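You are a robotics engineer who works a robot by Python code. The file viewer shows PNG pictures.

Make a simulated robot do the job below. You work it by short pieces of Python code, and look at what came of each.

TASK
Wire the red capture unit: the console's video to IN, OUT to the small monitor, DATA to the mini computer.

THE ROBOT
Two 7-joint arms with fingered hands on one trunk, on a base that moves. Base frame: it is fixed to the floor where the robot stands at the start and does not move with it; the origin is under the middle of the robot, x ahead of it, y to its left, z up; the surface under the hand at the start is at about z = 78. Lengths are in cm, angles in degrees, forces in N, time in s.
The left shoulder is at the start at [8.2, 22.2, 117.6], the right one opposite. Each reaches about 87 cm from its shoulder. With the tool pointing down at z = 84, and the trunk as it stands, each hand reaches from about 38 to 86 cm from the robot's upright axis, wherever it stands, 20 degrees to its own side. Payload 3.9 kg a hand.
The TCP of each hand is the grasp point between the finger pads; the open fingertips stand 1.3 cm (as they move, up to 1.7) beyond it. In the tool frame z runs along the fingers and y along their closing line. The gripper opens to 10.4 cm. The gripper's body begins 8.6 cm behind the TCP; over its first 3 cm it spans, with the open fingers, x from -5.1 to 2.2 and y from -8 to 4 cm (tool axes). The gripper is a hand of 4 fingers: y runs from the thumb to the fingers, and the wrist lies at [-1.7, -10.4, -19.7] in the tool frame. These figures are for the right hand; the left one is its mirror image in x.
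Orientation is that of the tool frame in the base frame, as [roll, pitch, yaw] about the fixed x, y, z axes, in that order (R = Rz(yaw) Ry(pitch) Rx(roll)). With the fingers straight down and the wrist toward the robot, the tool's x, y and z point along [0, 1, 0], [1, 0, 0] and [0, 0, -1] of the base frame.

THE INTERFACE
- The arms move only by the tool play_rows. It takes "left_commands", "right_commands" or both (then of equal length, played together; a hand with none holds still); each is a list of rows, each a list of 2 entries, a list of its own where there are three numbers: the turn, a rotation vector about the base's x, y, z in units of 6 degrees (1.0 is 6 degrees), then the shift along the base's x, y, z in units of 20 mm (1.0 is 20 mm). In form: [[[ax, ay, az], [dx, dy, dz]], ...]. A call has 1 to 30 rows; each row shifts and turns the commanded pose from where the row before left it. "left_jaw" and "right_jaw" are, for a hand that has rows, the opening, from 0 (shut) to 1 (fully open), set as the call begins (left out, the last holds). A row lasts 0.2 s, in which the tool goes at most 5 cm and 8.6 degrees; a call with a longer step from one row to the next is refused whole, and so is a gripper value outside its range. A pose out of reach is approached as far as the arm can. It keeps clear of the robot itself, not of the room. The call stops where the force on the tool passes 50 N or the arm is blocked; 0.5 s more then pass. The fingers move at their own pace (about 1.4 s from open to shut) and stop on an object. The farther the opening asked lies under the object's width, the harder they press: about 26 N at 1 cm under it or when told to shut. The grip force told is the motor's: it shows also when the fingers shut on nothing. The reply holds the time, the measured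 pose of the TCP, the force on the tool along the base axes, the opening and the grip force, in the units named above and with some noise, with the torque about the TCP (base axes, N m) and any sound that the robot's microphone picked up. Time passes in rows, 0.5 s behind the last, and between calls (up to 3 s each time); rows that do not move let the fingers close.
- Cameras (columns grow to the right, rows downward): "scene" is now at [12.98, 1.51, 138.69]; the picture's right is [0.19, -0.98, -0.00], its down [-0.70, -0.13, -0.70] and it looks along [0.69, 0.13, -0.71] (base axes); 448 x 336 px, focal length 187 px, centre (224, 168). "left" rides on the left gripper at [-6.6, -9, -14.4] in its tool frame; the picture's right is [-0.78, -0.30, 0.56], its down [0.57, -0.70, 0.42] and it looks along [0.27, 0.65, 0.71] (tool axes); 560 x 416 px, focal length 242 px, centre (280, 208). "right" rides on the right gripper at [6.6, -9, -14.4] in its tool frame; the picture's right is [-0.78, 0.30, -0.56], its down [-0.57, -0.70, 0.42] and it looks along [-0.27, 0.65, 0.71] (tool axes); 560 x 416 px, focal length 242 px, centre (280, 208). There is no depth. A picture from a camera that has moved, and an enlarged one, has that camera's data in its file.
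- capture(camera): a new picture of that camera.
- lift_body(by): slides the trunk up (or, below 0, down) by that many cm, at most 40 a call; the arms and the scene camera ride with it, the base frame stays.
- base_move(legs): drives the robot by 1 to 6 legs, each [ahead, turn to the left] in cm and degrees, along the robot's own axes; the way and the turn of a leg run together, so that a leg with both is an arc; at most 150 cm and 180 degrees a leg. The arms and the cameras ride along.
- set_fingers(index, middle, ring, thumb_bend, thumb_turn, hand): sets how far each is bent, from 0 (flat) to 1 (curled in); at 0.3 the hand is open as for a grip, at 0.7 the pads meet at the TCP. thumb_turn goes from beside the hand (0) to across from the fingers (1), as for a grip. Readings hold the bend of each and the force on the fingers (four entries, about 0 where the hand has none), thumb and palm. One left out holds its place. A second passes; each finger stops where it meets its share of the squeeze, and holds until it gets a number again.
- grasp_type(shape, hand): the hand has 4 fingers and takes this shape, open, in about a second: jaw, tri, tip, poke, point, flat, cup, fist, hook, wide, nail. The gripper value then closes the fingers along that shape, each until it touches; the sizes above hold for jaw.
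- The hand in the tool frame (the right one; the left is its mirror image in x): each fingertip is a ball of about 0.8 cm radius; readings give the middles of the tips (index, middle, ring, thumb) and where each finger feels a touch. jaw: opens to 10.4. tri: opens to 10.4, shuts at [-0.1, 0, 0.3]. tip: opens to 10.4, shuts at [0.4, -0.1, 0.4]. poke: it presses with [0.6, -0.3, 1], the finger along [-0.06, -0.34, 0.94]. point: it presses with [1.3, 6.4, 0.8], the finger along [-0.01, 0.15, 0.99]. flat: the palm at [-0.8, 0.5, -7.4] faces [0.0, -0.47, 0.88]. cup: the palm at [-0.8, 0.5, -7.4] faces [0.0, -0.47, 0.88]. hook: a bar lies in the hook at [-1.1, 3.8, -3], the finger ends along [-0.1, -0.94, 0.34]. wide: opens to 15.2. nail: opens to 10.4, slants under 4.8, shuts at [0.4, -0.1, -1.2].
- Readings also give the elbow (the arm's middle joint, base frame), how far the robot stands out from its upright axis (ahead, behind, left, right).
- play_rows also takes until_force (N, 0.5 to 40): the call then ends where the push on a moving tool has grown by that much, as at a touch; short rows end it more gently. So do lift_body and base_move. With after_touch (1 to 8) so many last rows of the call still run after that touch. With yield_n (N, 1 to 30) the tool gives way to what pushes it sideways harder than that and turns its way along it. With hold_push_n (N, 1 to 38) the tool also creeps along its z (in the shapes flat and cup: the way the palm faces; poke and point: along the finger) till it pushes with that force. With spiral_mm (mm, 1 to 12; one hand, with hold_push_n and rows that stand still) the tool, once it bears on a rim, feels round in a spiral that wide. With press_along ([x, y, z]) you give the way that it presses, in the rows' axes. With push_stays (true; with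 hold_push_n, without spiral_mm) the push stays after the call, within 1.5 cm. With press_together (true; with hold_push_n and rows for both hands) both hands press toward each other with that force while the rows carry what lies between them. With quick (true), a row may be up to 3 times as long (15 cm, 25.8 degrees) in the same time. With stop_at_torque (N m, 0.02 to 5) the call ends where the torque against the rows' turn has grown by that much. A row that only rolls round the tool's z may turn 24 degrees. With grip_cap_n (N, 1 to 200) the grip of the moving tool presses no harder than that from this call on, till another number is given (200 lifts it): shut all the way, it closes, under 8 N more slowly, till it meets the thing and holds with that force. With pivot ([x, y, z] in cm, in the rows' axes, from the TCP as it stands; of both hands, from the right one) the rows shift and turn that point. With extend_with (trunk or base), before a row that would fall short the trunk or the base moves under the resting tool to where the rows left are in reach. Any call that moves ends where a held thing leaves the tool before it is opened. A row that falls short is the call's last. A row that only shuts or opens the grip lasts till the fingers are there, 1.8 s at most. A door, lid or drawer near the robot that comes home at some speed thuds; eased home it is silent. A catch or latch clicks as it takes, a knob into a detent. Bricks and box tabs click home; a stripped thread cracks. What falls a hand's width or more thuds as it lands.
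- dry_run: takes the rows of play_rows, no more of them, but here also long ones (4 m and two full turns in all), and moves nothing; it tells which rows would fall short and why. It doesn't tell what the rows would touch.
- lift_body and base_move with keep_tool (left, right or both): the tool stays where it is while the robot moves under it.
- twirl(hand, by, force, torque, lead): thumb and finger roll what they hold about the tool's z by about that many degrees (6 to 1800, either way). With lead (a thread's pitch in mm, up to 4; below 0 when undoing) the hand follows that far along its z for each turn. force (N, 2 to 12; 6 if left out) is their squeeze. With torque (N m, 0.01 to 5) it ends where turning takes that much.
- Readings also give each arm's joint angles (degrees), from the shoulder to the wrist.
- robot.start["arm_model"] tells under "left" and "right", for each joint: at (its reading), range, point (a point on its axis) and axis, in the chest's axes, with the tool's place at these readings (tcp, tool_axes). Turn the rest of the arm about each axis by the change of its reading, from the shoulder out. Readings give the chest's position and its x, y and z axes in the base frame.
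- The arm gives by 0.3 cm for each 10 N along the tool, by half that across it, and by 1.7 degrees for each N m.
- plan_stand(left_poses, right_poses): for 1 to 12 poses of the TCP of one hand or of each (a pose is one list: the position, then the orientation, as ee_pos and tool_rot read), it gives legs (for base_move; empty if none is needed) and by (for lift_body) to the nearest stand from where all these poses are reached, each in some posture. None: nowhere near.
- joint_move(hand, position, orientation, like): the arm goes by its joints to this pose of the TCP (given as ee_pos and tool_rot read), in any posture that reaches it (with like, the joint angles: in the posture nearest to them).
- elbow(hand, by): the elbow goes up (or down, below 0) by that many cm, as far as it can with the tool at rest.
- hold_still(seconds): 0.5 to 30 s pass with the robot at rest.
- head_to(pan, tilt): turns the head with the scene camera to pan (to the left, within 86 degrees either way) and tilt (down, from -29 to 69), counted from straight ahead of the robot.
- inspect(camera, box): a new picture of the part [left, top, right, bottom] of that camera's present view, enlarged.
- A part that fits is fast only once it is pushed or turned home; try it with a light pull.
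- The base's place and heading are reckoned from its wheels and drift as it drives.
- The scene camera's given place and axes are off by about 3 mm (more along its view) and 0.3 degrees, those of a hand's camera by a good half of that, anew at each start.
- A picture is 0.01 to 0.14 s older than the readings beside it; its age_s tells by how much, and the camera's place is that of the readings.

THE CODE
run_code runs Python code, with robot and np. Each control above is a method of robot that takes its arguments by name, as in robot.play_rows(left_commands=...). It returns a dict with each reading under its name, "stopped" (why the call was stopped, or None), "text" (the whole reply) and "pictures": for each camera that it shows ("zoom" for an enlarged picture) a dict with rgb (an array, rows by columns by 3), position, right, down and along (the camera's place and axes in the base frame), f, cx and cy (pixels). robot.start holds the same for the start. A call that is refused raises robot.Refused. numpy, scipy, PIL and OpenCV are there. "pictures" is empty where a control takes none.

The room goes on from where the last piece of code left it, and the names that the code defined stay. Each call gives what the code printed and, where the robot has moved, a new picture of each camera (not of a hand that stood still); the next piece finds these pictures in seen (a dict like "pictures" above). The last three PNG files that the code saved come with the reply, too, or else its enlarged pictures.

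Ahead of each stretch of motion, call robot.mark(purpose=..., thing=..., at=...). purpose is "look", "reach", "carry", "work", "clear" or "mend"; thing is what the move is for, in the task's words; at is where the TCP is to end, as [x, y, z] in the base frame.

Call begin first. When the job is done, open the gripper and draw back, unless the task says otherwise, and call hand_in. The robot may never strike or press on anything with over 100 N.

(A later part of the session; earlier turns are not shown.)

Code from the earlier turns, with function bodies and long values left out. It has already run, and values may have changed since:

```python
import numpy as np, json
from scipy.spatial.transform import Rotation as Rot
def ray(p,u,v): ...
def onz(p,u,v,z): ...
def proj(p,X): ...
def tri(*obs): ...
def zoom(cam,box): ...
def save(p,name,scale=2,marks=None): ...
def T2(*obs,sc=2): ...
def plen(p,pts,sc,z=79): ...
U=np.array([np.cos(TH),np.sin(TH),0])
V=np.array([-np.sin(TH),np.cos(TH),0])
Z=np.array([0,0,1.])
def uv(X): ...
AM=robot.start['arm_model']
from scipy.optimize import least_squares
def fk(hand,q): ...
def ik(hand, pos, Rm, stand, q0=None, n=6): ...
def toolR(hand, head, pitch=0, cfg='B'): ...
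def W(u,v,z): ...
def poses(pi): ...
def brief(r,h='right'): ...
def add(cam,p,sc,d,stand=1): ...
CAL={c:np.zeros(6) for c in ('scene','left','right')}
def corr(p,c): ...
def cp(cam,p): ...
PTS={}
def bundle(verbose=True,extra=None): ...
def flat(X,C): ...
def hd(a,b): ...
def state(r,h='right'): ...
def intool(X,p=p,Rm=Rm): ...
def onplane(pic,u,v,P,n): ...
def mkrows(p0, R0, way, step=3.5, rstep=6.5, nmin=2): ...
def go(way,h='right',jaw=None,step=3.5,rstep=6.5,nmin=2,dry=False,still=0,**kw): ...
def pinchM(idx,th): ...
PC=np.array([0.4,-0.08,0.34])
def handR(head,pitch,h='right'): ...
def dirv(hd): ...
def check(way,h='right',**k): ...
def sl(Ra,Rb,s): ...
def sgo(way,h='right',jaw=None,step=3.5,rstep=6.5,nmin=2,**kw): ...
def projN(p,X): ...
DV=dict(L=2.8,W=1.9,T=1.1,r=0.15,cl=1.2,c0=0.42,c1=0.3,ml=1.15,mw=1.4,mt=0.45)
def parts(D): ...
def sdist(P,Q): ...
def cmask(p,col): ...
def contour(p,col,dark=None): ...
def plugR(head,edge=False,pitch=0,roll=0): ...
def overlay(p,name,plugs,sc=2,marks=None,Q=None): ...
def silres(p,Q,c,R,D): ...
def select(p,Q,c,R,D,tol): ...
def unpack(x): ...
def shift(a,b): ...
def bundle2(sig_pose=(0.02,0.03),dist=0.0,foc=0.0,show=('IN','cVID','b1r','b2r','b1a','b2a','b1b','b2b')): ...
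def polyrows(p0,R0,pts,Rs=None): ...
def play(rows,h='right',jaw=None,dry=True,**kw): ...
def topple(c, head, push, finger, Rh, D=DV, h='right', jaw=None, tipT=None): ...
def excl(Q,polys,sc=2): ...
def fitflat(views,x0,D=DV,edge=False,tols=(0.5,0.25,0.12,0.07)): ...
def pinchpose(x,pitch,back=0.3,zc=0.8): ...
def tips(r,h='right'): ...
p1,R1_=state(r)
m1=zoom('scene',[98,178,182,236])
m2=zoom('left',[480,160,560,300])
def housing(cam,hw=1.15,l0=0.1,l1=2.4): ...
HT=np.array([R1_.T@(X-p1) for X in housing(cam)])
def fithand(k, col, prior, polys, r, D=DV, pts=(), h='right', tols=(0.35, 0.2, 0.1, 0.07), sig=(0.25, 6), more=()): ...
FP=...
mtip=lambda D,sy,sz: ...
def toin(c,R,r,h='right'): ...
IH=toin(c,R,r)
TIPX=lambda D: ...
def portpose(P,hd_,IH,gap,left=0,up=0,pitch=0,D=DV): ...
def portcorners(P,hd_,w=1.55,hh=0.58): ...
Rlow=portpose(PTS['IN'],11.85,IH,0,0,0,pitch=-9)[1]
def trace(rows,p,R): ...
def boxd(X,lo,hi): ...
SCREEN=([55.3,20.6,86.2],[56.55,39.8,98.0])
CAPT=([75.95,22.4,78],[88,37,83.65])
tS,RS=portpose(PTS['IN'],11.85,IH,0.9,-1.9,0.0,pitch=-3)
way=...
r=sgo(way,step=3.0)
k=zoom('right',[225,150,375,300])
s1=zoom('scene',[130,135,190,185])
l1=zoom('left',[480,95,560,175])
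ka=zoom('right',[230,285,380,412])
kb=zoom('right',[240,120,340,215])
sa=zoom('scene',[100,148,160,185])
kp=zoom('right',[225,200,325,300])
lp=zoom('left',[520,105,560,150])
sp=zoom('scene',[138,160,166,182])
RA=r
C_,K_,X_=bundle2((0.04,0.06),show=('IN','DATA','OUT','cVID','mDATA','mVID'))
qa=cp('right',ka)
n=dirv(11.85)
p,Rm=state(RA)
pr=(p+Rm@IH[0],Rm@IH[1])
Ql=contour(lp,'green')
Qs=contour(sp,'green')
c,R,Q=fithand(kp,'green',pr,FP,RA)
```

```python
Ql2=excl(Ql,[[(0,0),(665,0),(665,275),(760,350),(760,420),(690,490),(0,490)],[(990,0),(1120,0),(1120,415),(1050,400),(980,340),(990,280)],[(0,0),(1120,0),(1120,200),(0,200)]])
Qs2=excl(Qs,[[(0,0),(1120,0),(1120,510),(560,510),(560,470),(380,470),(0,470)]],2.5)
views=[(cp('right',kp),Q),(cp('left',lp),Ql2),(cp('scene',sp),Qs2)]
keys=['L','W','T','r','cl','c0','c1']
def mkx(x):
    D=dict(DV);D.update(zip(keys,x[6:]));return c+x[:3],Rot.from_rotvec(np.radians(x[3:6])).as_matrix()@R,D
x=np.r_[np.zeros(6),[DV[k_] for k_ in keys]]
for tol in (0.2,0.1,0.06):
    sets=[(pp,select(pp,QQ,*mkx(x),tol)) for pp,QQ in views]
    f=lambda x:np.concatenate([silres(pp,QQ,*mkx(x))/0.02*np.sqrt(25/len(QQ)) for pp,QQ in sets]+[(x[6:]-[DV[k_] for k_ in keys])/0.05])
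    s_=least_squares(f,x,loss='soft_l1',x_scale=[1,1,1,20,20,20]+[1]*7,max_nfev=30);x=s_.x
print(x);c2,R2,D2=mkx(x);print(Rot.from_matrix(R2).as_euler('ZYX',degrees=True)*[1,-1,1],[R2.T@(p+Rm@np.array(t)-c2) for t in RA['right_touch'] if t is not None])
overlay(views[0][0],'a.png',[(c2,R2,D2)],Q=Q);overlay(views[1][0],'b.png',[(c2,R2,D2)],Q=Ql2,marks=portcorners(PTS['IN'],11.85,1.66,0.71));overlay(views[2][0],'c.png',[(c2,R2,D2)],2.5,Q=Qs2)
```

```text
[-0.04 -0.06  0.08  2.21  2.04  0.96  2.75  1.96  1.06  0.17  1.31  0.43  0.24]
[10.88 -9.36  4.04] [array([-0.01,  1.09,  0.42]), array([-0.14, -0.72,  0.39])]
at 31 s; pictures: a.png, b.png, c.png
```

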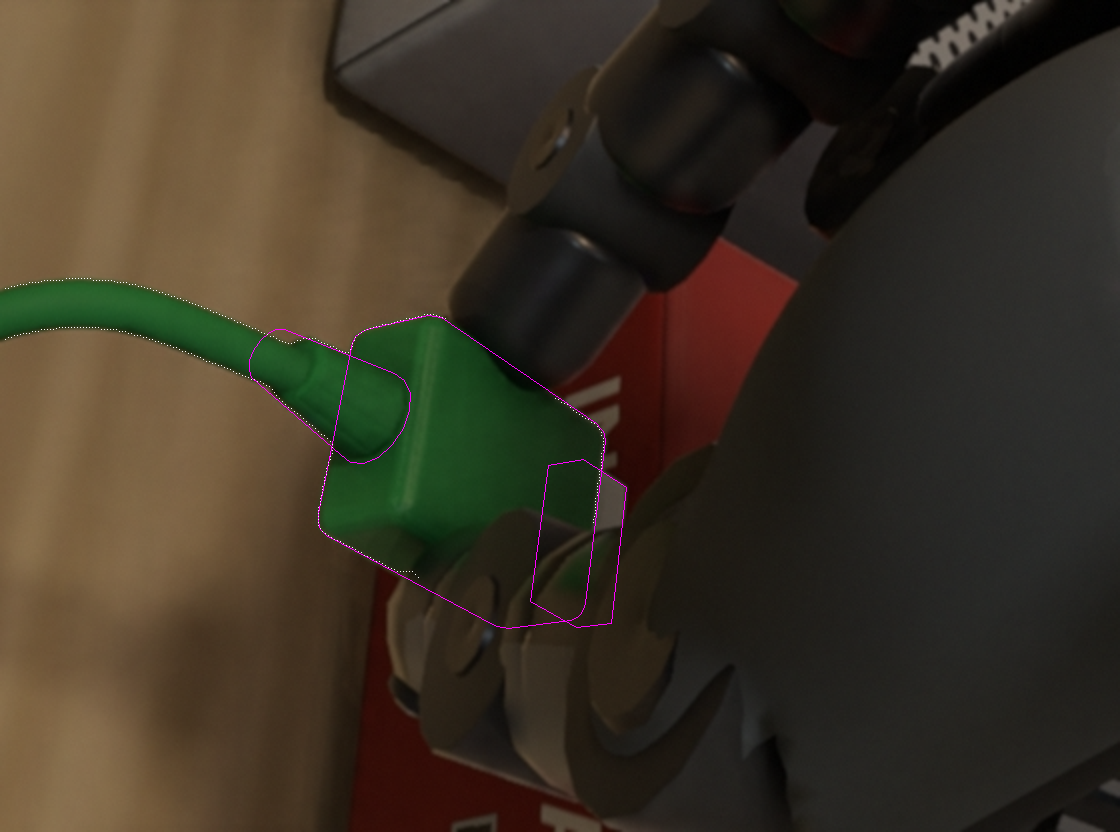

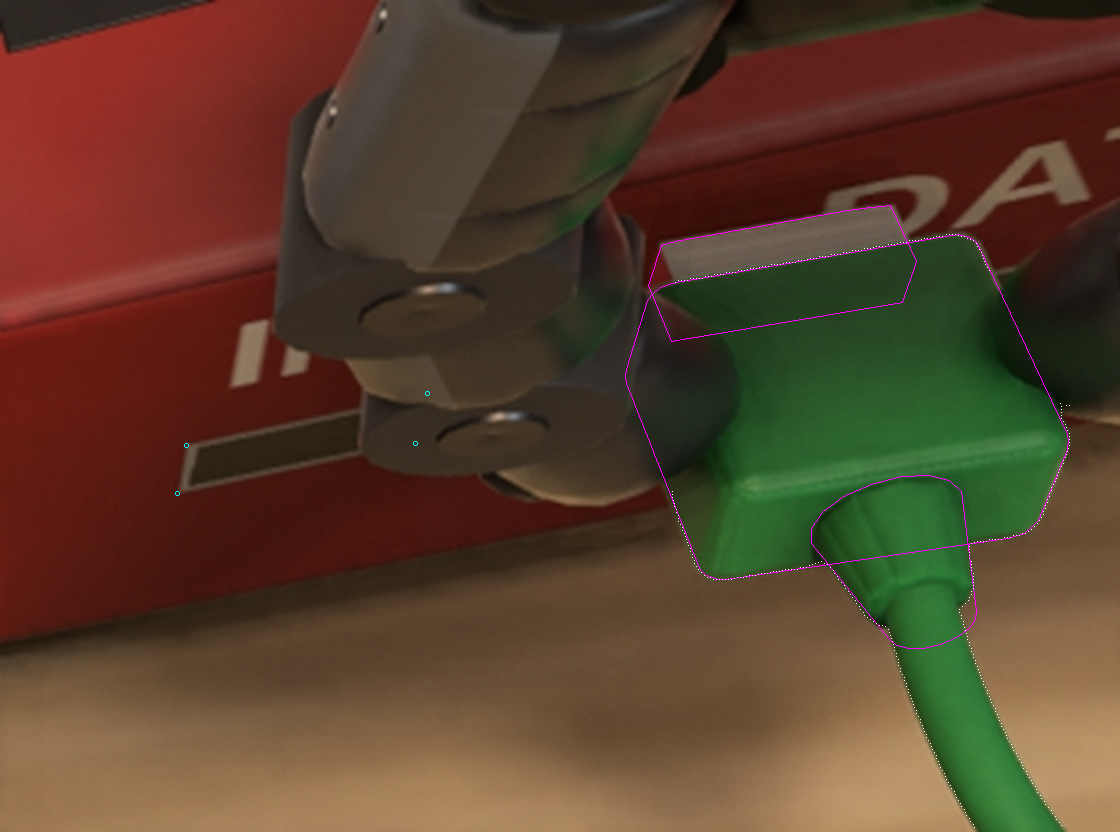

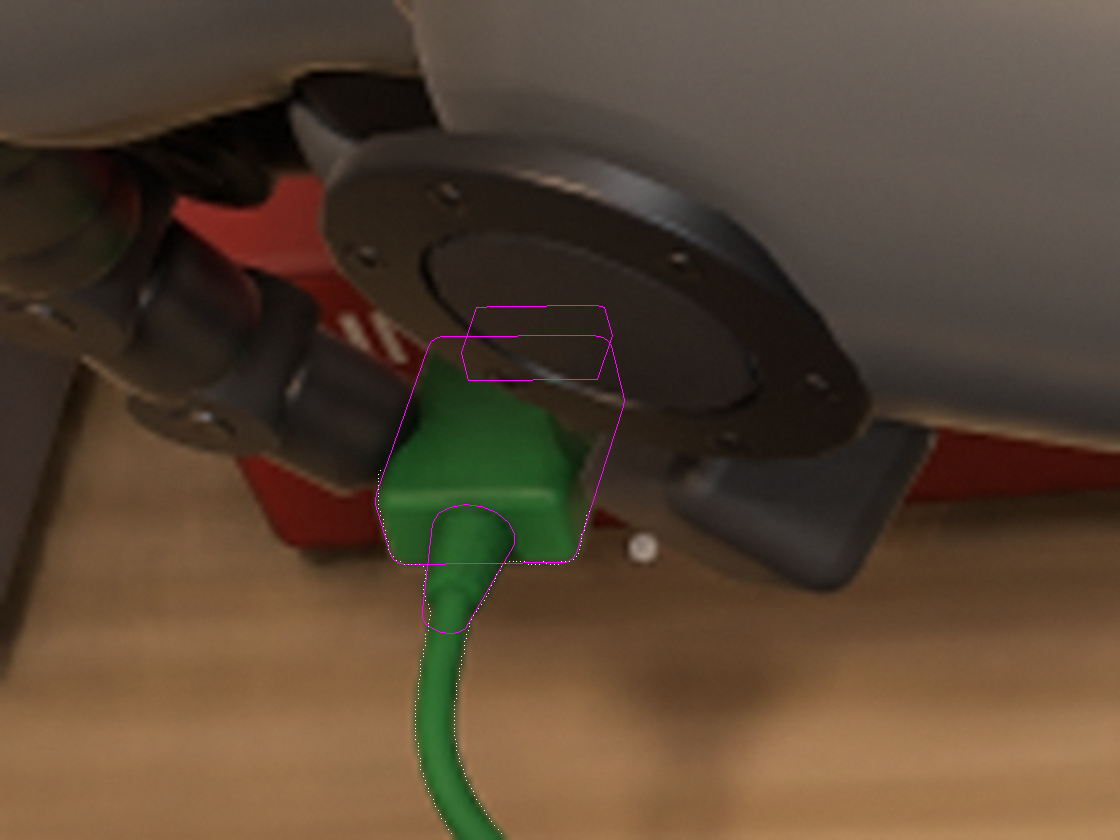

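```python
DV.update(L=2.74,W=1.95,T=1.06,cl=1.0,c0=0.41,c1=0.28)
IH=toin(c2,R2,RA)
t_,Rh=portpose(PTS['IN'],11.85,IH,0.45,0,0,pitch=-0.5)
p,Rm=state(r)
way=[(t_+Z*1.0-dirv(11.85)*0.25-V*0.4,sl(Rm,Rh,0.55)),(t_,Rh)]
for pp,RR in trace(mkrows(p,Rm,way,step=1.0,rstep=2.5),p,Rm): print(uv(pp),'cam-screen %.1f'%min(boxd(pp+RR@h,*SCREEN) for h in HT),'plug-cap %.2f'%boxd(pp+RR@(IH[0]+IH[1][:,0]*TIPX(DV)),*CAPT))
robot.mark(purpose='carry',thing='green video plug to IN',at=list(t_))
r=sgo(way,step=1.0,rstep=2.5)
print(t_,Rot.from_matrix(Rh).as_euler('xyz',degrees=True));tips(r)
def look3(r,IH,D=DV,lbox=None,sbox=None,P=None,hd_=11.85,w=1.66):
    p,Rm=state(r);c,R=p+Rm@IH[0],Rm@IH[1];out={}
    for cam,nm,half in (('right','a.png',50),('left','b.png',22),('scene','c.png',13)):
        if cam=='left' and lbox is False: continue
        base=robot.capture(camera=cam)['pictures'][cam]; u,v=proj(cp(cam,base),c+R[:,0]*0.8);Wd,H=base['rgb'].shape[1::-1]
        u=np.clip(u,half,Wd-half);v=np.clip(v,half,H-half)
        out[cam]=zoom(cam,[225,200,325,300] if cam=='right' else [u-half,v-half*0.75,u+half,v+half*0.75])
        overlay(cp(cam,out[cam]),nm,[(c,R,D)],2.5 if cam=='scene' else 2,marks=None if P is None else portcorners(P,hd_,w,0.71))
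    return out,(c,R)
L3,pr=look3(r,IH,P=PTS['IN'])
```

```text
[72.87 32.61 85.18] cam-screen 1.9 plug-cap 1.18
[72.97 33.08 84.65] cam-screen 1.8 plug-cap 1.06
[73.08 33.63 84.01] cam-screen 1.7 plug-cap 0.92
[73.18 34.07 83.41] cam-screen 1.5 plug-cap 0.79
[73.25 34.39 82.87] cam-screen 1.4 plug-cap 0.69
[73.36 34.62 82.38] cam-screen 1.1 plug-cap 0.55
[73.45 34.73 82.06] cam-screen 1.0 plug-cap 0.42
[73.5  34.76 81.92] cam-screen 0.9 plug-cap 0.37
t 32.7 stopped stopped in row 7 (right hand): the held thing left the tool; the commanded pose is now the measured one pos [63.98, 50.25, 83.81] rot [174.8, 17.8, 175.6] F [0.1, 0.2, -0.3] T [0.01, 0.01, 0.0] w 0.13 g 2.5
[63.79 50.4  81.92] [176.07  20.31 176.74]
tips [array([63.52, 51.15, 83.3 ]), array([64.08, 49.36, 83.49])] [0.0, 0.1, 0.0, 0.1, 0.0, 0.0] [[0.66, 0.83, 0.4], [-1.12, -0.4, -4.66], [-3.07, -0.77, -5.38], [-0.06, -0.91, 0.27]]
at 33 s; hardest press of base, trunk or arm so far: 51 N; pictures: scene, right, a.png, b.png, c.png
```

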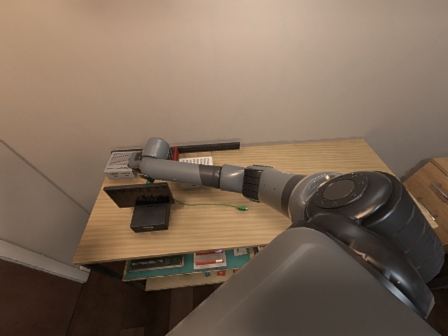

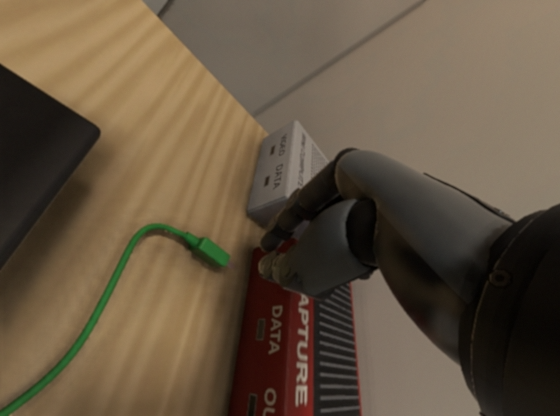

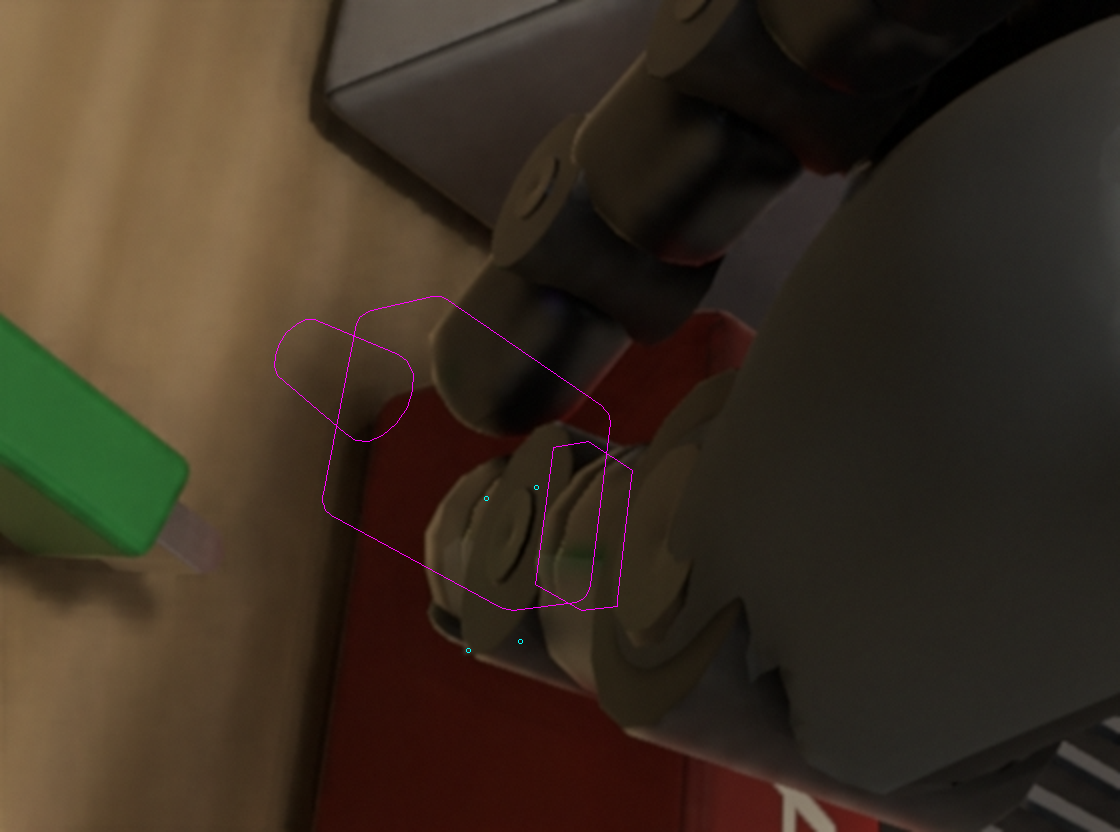

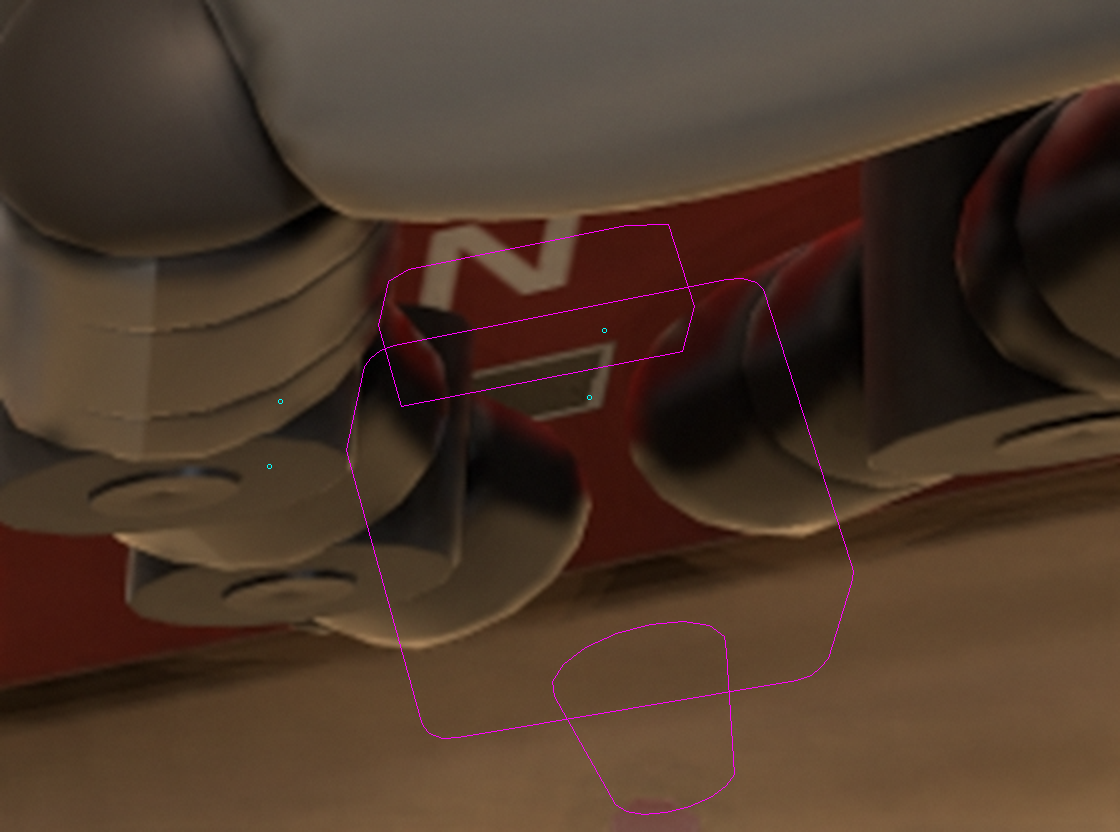

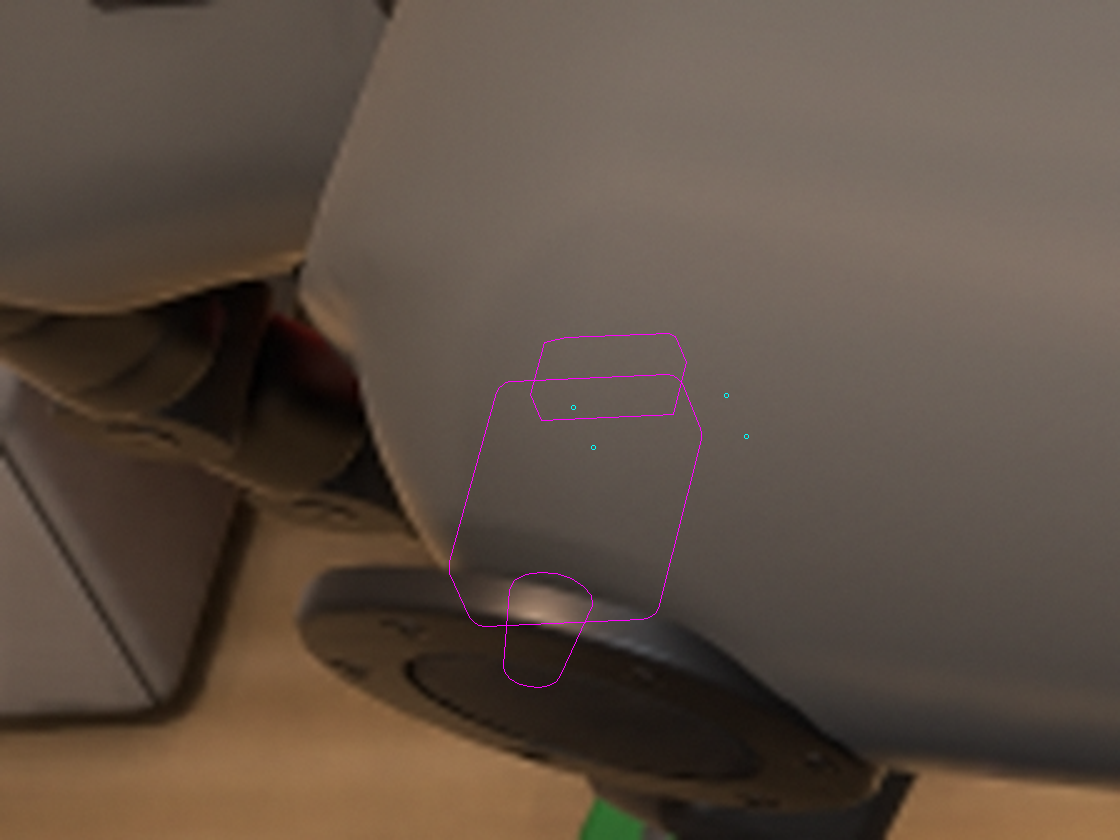

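```python
print(r['text'])
print(RA['right_joint angles'],RA['right_elbow'],RA['chest position'])
m1b=zoom('scene',[98,178,182,236]);m2b=zoom('left',[480,160,560,300])
print(shift(m1,m1b),shift(m2,m2b))
save(m1b,'a.png',2.5);save(zoom('scene',[100,120,340,260]),'b.png',2.5);save(zoom('left',[400,20,560,220]),'c.png',2)
```

```text
time: 32.7
left_ee_pos: [29.91, 64.61, 114.1]
left_tool_rot: [179.8, 0.0, 134.3]
left_force: [0.2, -0.1, -0.3]
left_wrist_torque: [-0.02, -0.01, -0.02]
left_width: 10.35
left_gripper_force: 0.2
left_shape: jaw
left_bend: [0.3, 0.3, 0.3, 0.3, 0.98]
left_finger forces: [0.0, 0.1, 0.0, 0.0, 0.0, 0.1]
left_fingertips: [[-1.2, 5.85, 0.3], [1.13, 5.98, 0.38], [3.48, 5.99, -0.04], [-0.02, -6.02, 0.11]]
left_joint angles: [34.4, 27.9, -2.0, 120.6, 26.5, -113.2, 24.6]
left_elbow: [2.78, 49.82, 105.03]
right_ee_pos: [63.98, 50.25, 83.81]
right_tool_rot: [174.8, 17.8, 175.6]
right_force: [0.1, 0.2, -0.3]
right_wrist_torque: [0.01, 0.01, 0.0]
right_width: 0.13
right_gripper_force: 2.5
right_shape: tip
right_bend: [0.7, 0.93, 0.95, 0.7, 1.0]
right_finger forces: [0.0, 0.1, 0.0, 0.1, 0.0, 0.0]
right_fingertips: [[0.66, 0.83, 0.4], [-1.12, -0.4, -4.66], [-3.07, -0.77, -5.38], [-0.06, -0.91, 0.27]]
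right_joint angles: [38.3, 23.5, -44.6, 72.6, 25.7, -44.2, -0.3]
right_elbow: [47.86, 5.34, 104.43]
right joints allow a turn about the tool's z of: [110.0, -60.0]
the right forearm leant on something, up to 53 N
trunk travel left (down, up): [-69.5, 24.5]
robot x, y, heading: [7.08, 6.84, 44.5]
stands out: [75.0, 23.9, 40.7, 37.7]
chest position: [7.08, 7.02, 124.27]
chest axes: [[0.7155, 0.6987, 0.0019], [-0.6987, 0.7155, 0.0005], [-0.0011, -0.0017, 1.0]]
head pan, tilt: [-37.9, 50.0]
hardest press of base, trunk or arm so far: 51 N
stops so far: 1
stopped in row 7 (right hand): the held thing left the tool; the commanded pose is now the measured one
[35.6, 28.6, -41.0, 80.9, 34.9, -48.2, -1.6] [48.9, 2.77, 104.52] [7.34, 7.08, 124.17]
((-1.6885828032176846, 0.23637035576035714), 0.8333994217860846) ((-8.030081443598476, -0.6601804037514114), 0.49390862817749565)
at 33 s; hardest press of base, trunk or arm so far: 51 N; pictures: a.png, b.png, c.png
```

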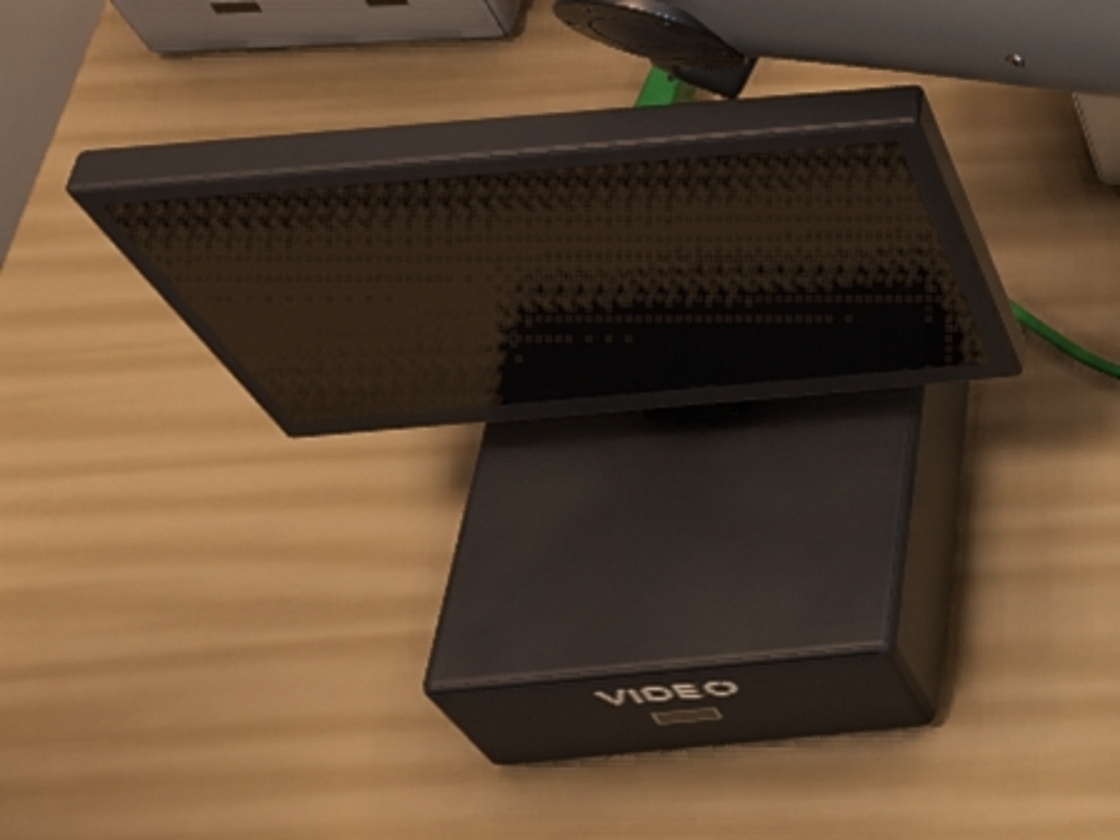

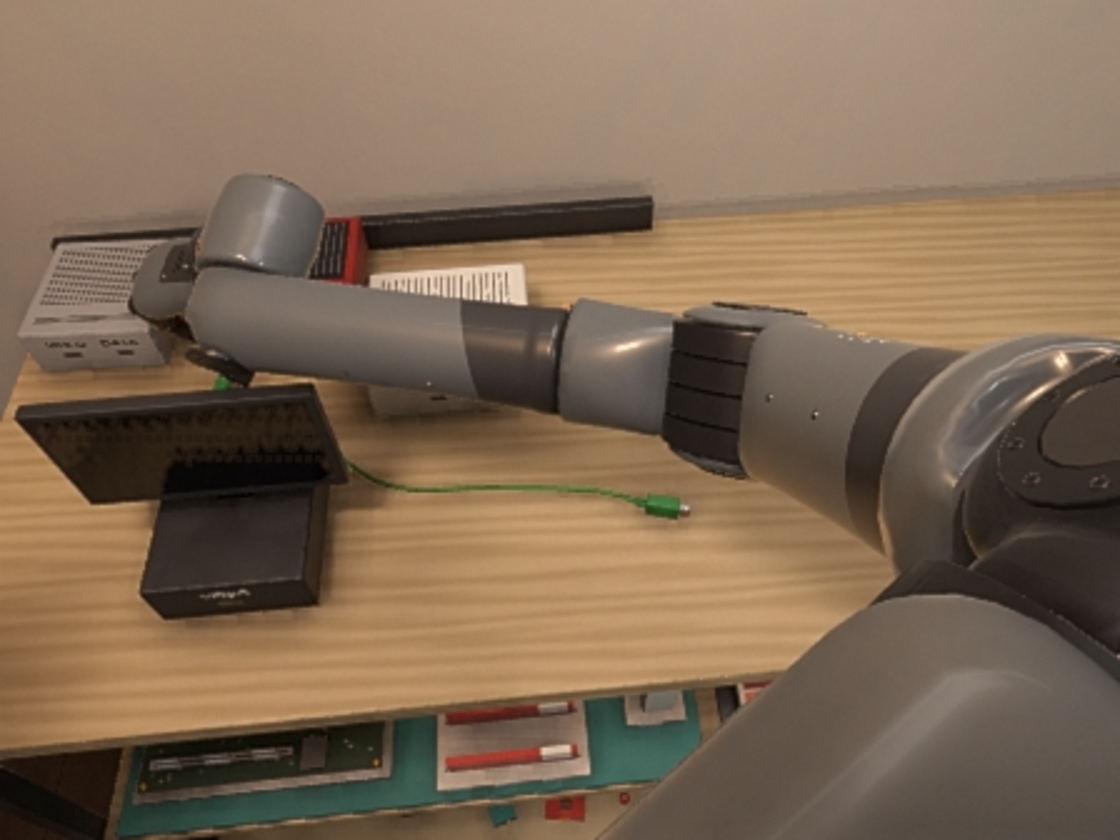

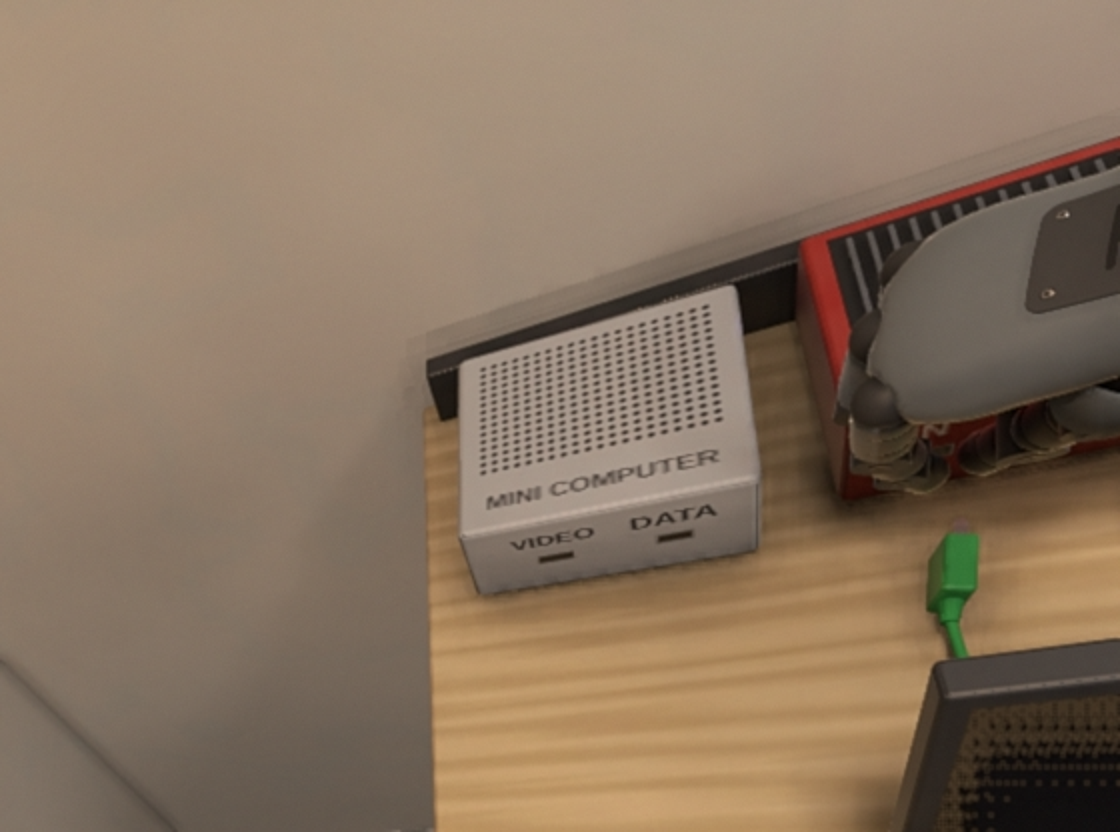

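```python
def fk2(hand,q,r):
    m=AM[hand]; R=np.eye(3); t=np.zeros(3); pts=[];axs=[]
    for a0,p,ax,qi in zip(m['at'],m['point'],m['axis'],q):
        p=np.array(p);ax=np.array(ax)/np.linalg.norm(ax)
        pts.append(R@p+t);axs.append(R@ax)
        Ri=Rot.from_rotvec(ax*np.radians(qi-a0)).as_matrix()
        t=t+R@(p-Ri@p); R=R@Ri
    A=np.array(r['chest axes']).T;o=np.array(r['chest position'])
    return np.array(pts)@A.T+o,np.array(axs)@A.T
sv=cp('scene',zoom('scene',[125,125,225,200]))
for rr in (RA,r):
    pts,axs=fk2('right',rr['right_joint angles'],rr)
    print('elbow',uv(pts[3]),'j5',uv(pts[4]),'wrist',uv(pts[5]),'ax5',uv(axs[4]),'ax6',uv(axs[5]),'ax7',uv(axs[6]))
marks=[pts[5]+axs[5]*a for a in range(-10,11,2)]+[pts[4]+(pts[5]-pts[4])*a for a in np.linspace(0,1,8)]
overlay(sv,'a.png',[],2.5,marks=marks)
print([ (a,proj(sv,pts[5]+axs[5]*a)*2.5) for a in (-8,-4,0,4,8)])
```

```text
elbow [ 48.41  -8.43 104.6 ] j5 [ 53.94   1.23 102.65] wrist [ 67.24  21.14 104.04] ax5 [0.33 0.95 0.02] ax6 [ 0.93 -0.32  0.16] ax7 [ 0.34  0.6  -0.72]
elbow [ 47.68  -5.48 104.6 ] j5 [ 53.04   4.06 101.78] wrist [ 66.02  24.23 102.22] ax5 [ 0.32  0.95 -0.06] ax6 [ 0.91 -0.29  0.3 ] ax7 [ 0.41  0.57 -0.71]
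[(-8, array([254.13, 538.17])), (-4, array([300.8 , 407.81])), (0, array([345.19, 283.82])), (4, array([387.47, 165.73])), (8, array([427.77,  53.14]))]
at 33 s; hardest press of base, trunk or arm so far: 51 N; pictures: a.png
```

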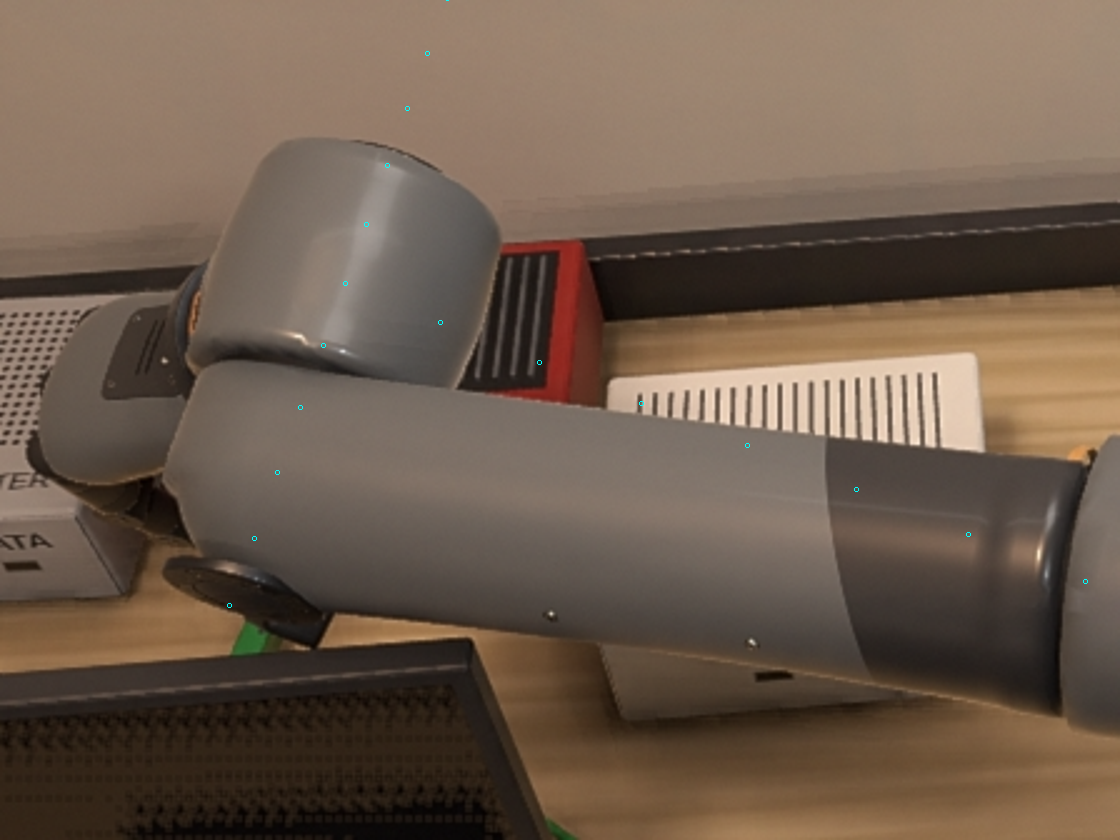

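```python
def segd(A,B,box,n=25): return min(boxd(A+(B-A)*s,*box) for s in np.linspace(0,1,n))
def armclear(pts,axs,box=SCREEN,h='right'):
    sg=-1 if h=='right' else 1
    E=pts[5]+sg*axs[5]*6.3; fa=segd(pts[4],E,box)-3.4
    a=np.linspace(0,2*np.pi,12,endpoint=False); e1=axs[4];e2=np.cross(axs[5],e1)
    disc=min(boxd(pts[5]+sg*axs[5]*9.6+2.8*(np.cos(t)*e1+np.sin(t)*e2),*box) for t in a)
    wr=segd(pts[5]-axs[5]*3,pts[5]+axs[5]*3,box,5)-4.5
    return fa,disc,wr
print(armclear(pts,axs))
kd=zoom('right',[160,205,260,290]);ld=zoom('left',[515,140,560,185])
qk=cp('right',kd);ql=cp('left',ld)
X0=onz(qk,*(np.array([207-160+6.5,250-205])*4.9),79.0);print(X0,uv(X0))
Qk=contour(kd,'green');Ql=contour(ld,'green')
xx,pl=fitflat([(qk,Qk),(ql,Ql)],[X0[0],X0[1],-5],edge=True,tols=(1,0.5,0.25,0.12))
print(uv(pl[0]))
overlay(qk,'a.png',[pl],Q=Qk);overlay(ql,'b.png',[pl],Q=Ql)
```

```text
(np.float64(-0.09321555423438044), np.float64(0.3685179389215084), np.float64(3.010734446192582))
[61.15 49.66 79.  ] [70.76 34.63 79.  ]
fit [61.41 49.54 -0.59] sd 0.056 420
[70.98 34.45 79.02]
at 33 s; hardest press of base, trunk or arm so far: 51 N; pictures: a.png, b.png
```

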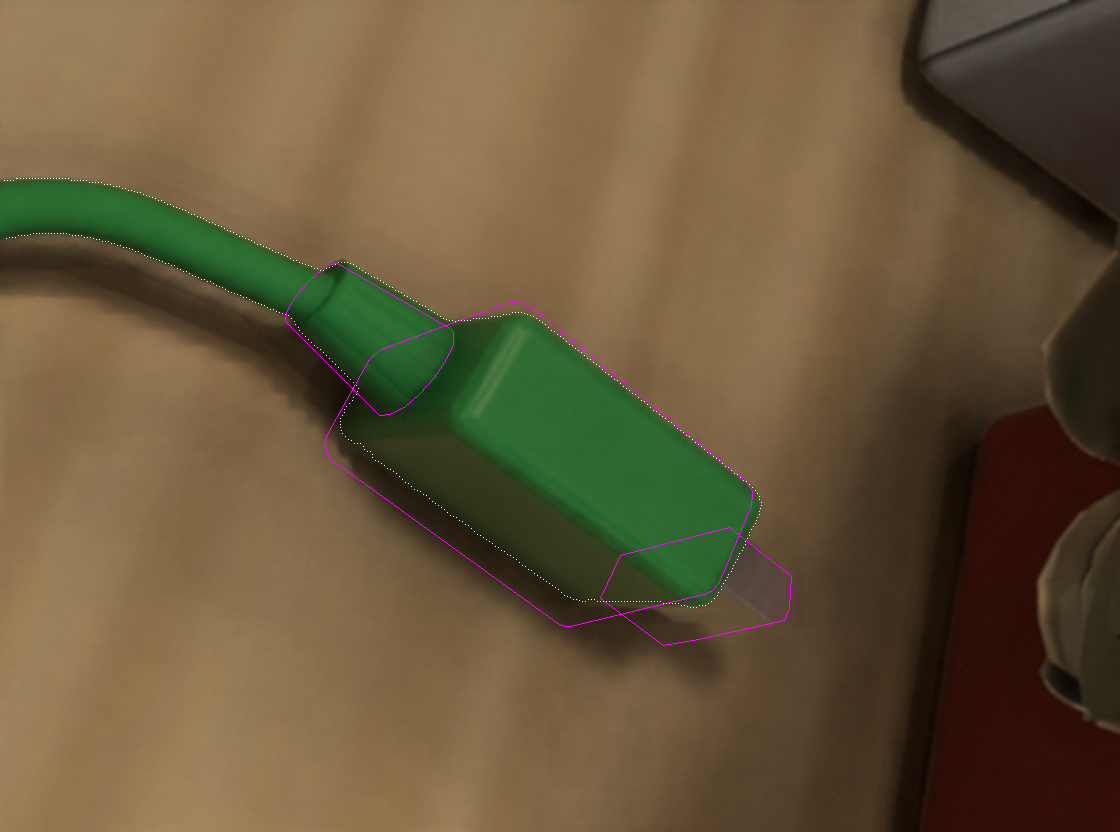

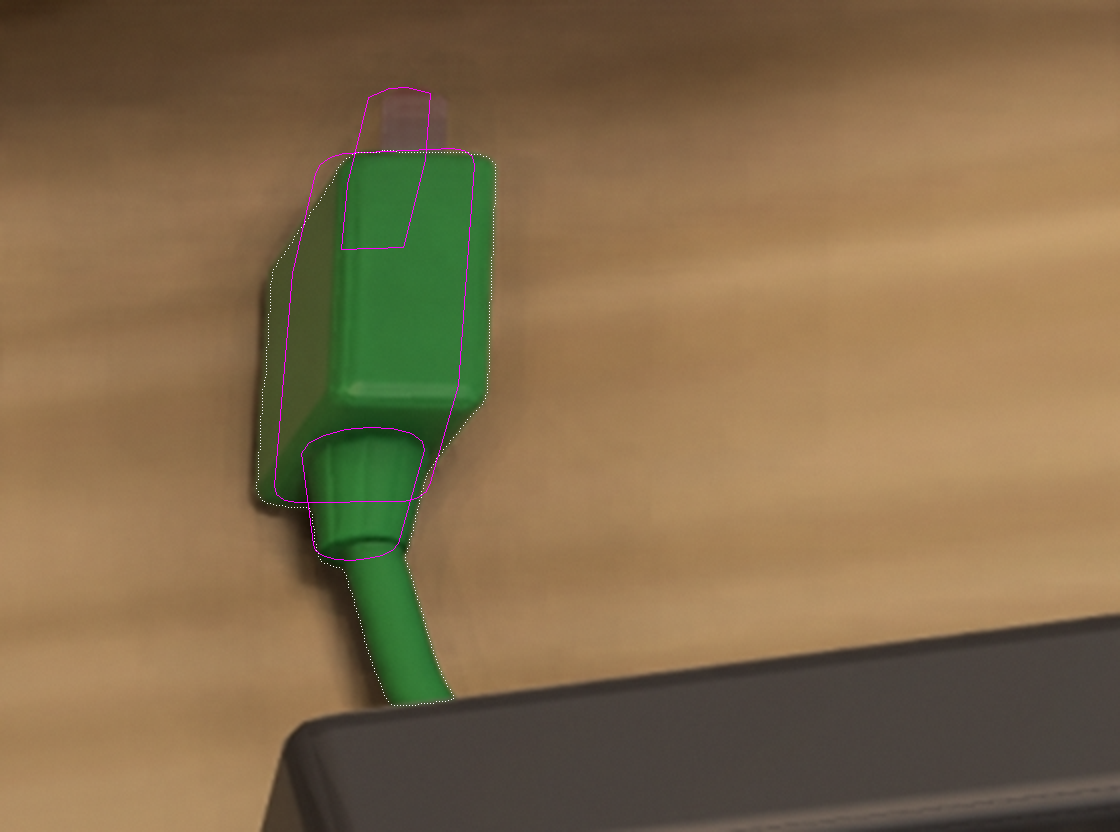

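```python
def fit6(views,c,R,D=DV,tols=(0.3,0.15,0.08),sig=(1,30)):
    mk=lambda x:(c+x[:3],Rot.from_rotvec(np.radians(x[3:6])).as_matrix()@R,D);x=np.zeros(6)
    for tol in tols:
        sets=[(pp,select(pp,QQ,*mk(x),tol)) for pp,QQ in views]
        f=lambda x:np.concatenate([silres(pp,QQ,*mk(x))/0.02*np.sqrt(25/max(25,len(QQ))) for pp,QQ in sets]+[x/np.repeat(sig,3)])
        s_=least_squares(f,x,loss='soft_l1',x_scale=[1,1,1,20,20,20],max_nfev=30);x=s_.x
    c2,R2,_=mk(x);print('dx',x,'sd',np.sqrt(np.diag(np.linalg.inv(s_.jac.T@s_.jac))),'c',c2,'hpr',Rot.from_matrix(R2).as_euler('ZYX',degrees=True)*[1,-1,1],'lowest',(parts(D)[0]@R2.T+c2)[:,2].min())
    return c2,R2
cd,Rd=fit6([(qk,Qk),(ql,Ql)],pl[0],pl[1]);print(uv(cd))
overlay(qk,'a.png',[(cd,Rd,DV)],Q=Qk)
def chestR(r): return np.array(r['chest axes']).T
def ikz(hand,pos,Rm,r,ez,q0):
    A=chestR(r);o=np.array(r['chest position']);pc=A.T@(pos-o);Rc=A.T@Rm;rg=np.array(AM[hand]['range'])
    def f(q):
        p,R,pts=fk(hand,q);return np.r_[p-pc,30*Rot.from_matrix(R@Rc.T).as_rotvec(),0.05*(pts[3][2]+o[2]-ez)]
    s=least_squares(f,np.clip(q0,rg[:,0]+.5,rg[:,1]-.5),bounds=(rg[:,0],rg[:,1]));return s.x,np.linalg.norm(s.fun[:6])
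KN=np.array([[x_,y_,z_] for x_,z_ in((-0.1,-2.4),(-2.1,-2.4),(-2.3,-2.9),(-4.5,-2.9),(-4.6,-4.5)) for y_ in(0.3,3.4)]+[[-5.1,3,-8.6],[-5.1,-3,-8.6]])
def report(t_,Rh,ezs=(104.5,110,115,120),box=CAPT):
    print('cam %.1f'%min(boxd(t_+Rh@h,*SCREEN) for h in HT),'knuckle %.1f'%min(boxd(t_+Rh@h,*box) for h in KN),end=' | ')
    q=np.array(r['right_joint angles'])
    for ez in ezs:
        q,e=ikz('right',t_,Rh,r,ez,q);pts,axs=fk2('right',q,r);print('ez %.0f(e%.1f):'%(pts[3][2],e),np.array(armclear(pts,axs)).round(1),end=' ')
    print()
for hd_,pi in [(12,0),(12,5),(12,10),(20,8),(25,12),(0,3)]:
    print('head',hd_,'pitch',pi)
    Rh=handR(hd_,pi); report(W(70.2,33,78.9)-Rh@PC,Rh); report(W(73.0,34.5,81.15)-Rh@PC,Rh); report(W(74.4,34.5,81.15)-Rh@PC,Rh)
```

```text
dx [-0.1  -0.01  0.16 11.7  -0.9   0.91] sd [0.01 0.   0.01 0.27 0.5  0.16] c [61.31 49.53 79.18] hpr [  0.24   0.87 101.7 ] lowest 78.13542007479677
[70.88 34.47 79.18]
head 12 pitch 0
cam 3.2 knuckle 0.2 | ez 105(e0.0): [2.2 3.6 6.1] ez 110(e0.0): [3.  3.2 5.8] ez 115(e0.0): [3.3 3.2 5.7] ez 120(e0.0): [3.4 3.3 5.7] 
cam 6.0 knuckle 0.4 | ez 105(e0.0): [2.7 8.8 9.9] ez 110(e0.0): [5.8 6.7 9.2] ez 115(e0.0): [6.8 6.5 9. ] ez 120(e0.0): [7.6 6.8 9.2] 
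cam 7.4 knuckle 0.2 | ez 106(e0.0): [ 3.8 10.2 11.3] ez 110(e0.0): [ 6.7  8.4 10.7] ez 115(e0.0): [ 8.   8.2 10.6] ez 120(e0.0): [ 9.7  9.3 11. ] 
head 12 pitch 5
cam 1.8 knuckle 0.5 | ez 105(e0.0): [0.7 1.6 4.2] ez 110(e0.0): [1.3 1.5 4. ] ez 115(e0.0): [1.8 1.5 4.1] ez 120(e0.0): [5.5 5.6 5.5] 
cam 4.6 knuckle 0.6 | ez 105(e0.0): [2.6 5.4 7.6] ez 110(e0.0): [4.2 4.6 7.2] ez 115(e0.0): [4.7 4.6 7.1] ez 120(e0.0): [4.8 4.7 7. ] 
cam 6.0 knuckle 0.4 | ez 105(e0.0): [2.5 7.9 9.4] ez 110(e0.0): [5.3 6.1 8.7] ez 115(e0.0): [6.  5.9 8.5] ez 120(e0.0): [6.4 5.9 8.5] 
head 12 pitch 10
cam 0.5 knuckle 0.8 | ez 105(e0.0): [-0.8  0.   2.4] ez 110(e0.0): [0.1 0.  2.4] ez 115(e0.0): [1.2 0.3 2.8] ez 119(e0.0): [ 7.8 10.3  5.1] 
cam 3.3 knuckle 0.9 | ez 105(e0.0): [1.5 3.1 5.7] ez 110(e0.0): [2.5 2.9 5.4] ez 115(e0.0): [2.9 3.  5.3] ez 120(e0.0): [4.4 3.9 6. ] 
cam 4.7 knuckle 0.6 | ez 105(e0.0): [2.2 4.8 7.2] ez 110(e0.0): [3.6 4.2 6.8] ez 115(e0.0): [4.1 4.3 6.7] ez 120(e0.0): [4.8 4.4 7. ] 
head 20 pitch 8
cam 2.3 knuckle 1.0 | ez 105(e0.0): [1.4 2.2 4.8] ez 110(e0.0): [2.  2.  4.6] ez 115(e0.0): [2.1 2.2 4.6] ez 120(e0.0): [3.1 2.3 4.9] 
cam 5.1 knuckle 1.0 | ez 105(e0.0): [3.2 6.4 8.3] ez 110(e0.0): [5.  5.3 7.9] ez 115(e0.0): [5.5 5.1 7.7] ez 120(e0.0): [5.8 5.1 7.8] 
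cam 6.5 knuckle 0.6 | ez 105(e0.0): [ 2.9  9.1 10.2] ez 110(e0.0): [6.  6.9 9.4] ez 115(e0.0): [6.9 6.7 9.3] ez 120(e0.0): [7.9 7.2 9.5] 
head 25 pitch 12
cam 2.3 knuckle 1.6 | ez 105(e0.0): [1.3 1.9 4.5] ez 110(e0.0): [1.7 1.7 4.3] ez 115(e0.0): [1.9 2.1 4.3] ez 119(e0.0): [3.9 3.1 5. ] 
cam 5.1 knuckle 1.2 | ez 105(e0.0): [3.3 5.9 7.9] ez 110(e0.0): [4.7 4.9 7.5] ez 115(e0.0): [5.2 4.7 7.4] ez 120(e0.0): [5.5 4.8 7.4] 
cam 6.5 knuckle 0.7 | ez 105(e0.0): [3.4 8.2 9.6] ez 110(e0.0): [5.9 6.5 9. ] ez 115(e0.0): [6.7 6.3 8.9] ez 120(e0.0): [7.7 6.9 9.2] 
head 0 pitch 3
cam 0.8 knuckle 0.0 | ez 105(e0.0): [-0.8  0.   2.5] ez 110(e0.0): [0.1 0.  2.5] ez 115(e0.0): [1.1 0.3 2.8] ez 120(e0.0): [4.5 5.2 4.2] 
cam 3.6 knuckle 0.5 | ez 105(e0.0): [1.3 3.2 5.8] ez 110(e0.0): [2.5 3.  5.5] ez 115(e0.0): [3.1 3.1 5.5] ez 120(e0.0): [4.  3.4 5.8] 
cam 5.0 knuckle 0.4 | ez 105(e0.0): [1.8 4.8 7.3] ez 110(e0.0): [3.6 4.3 6.9] ez 115(e0.0): [4.2 4.4 6.8] ez 120(e0.0): [4.8 4.4 7. ]
at 33 s; hardest press of base, trunk or arm so far: 51 N; pictures: a.png
```

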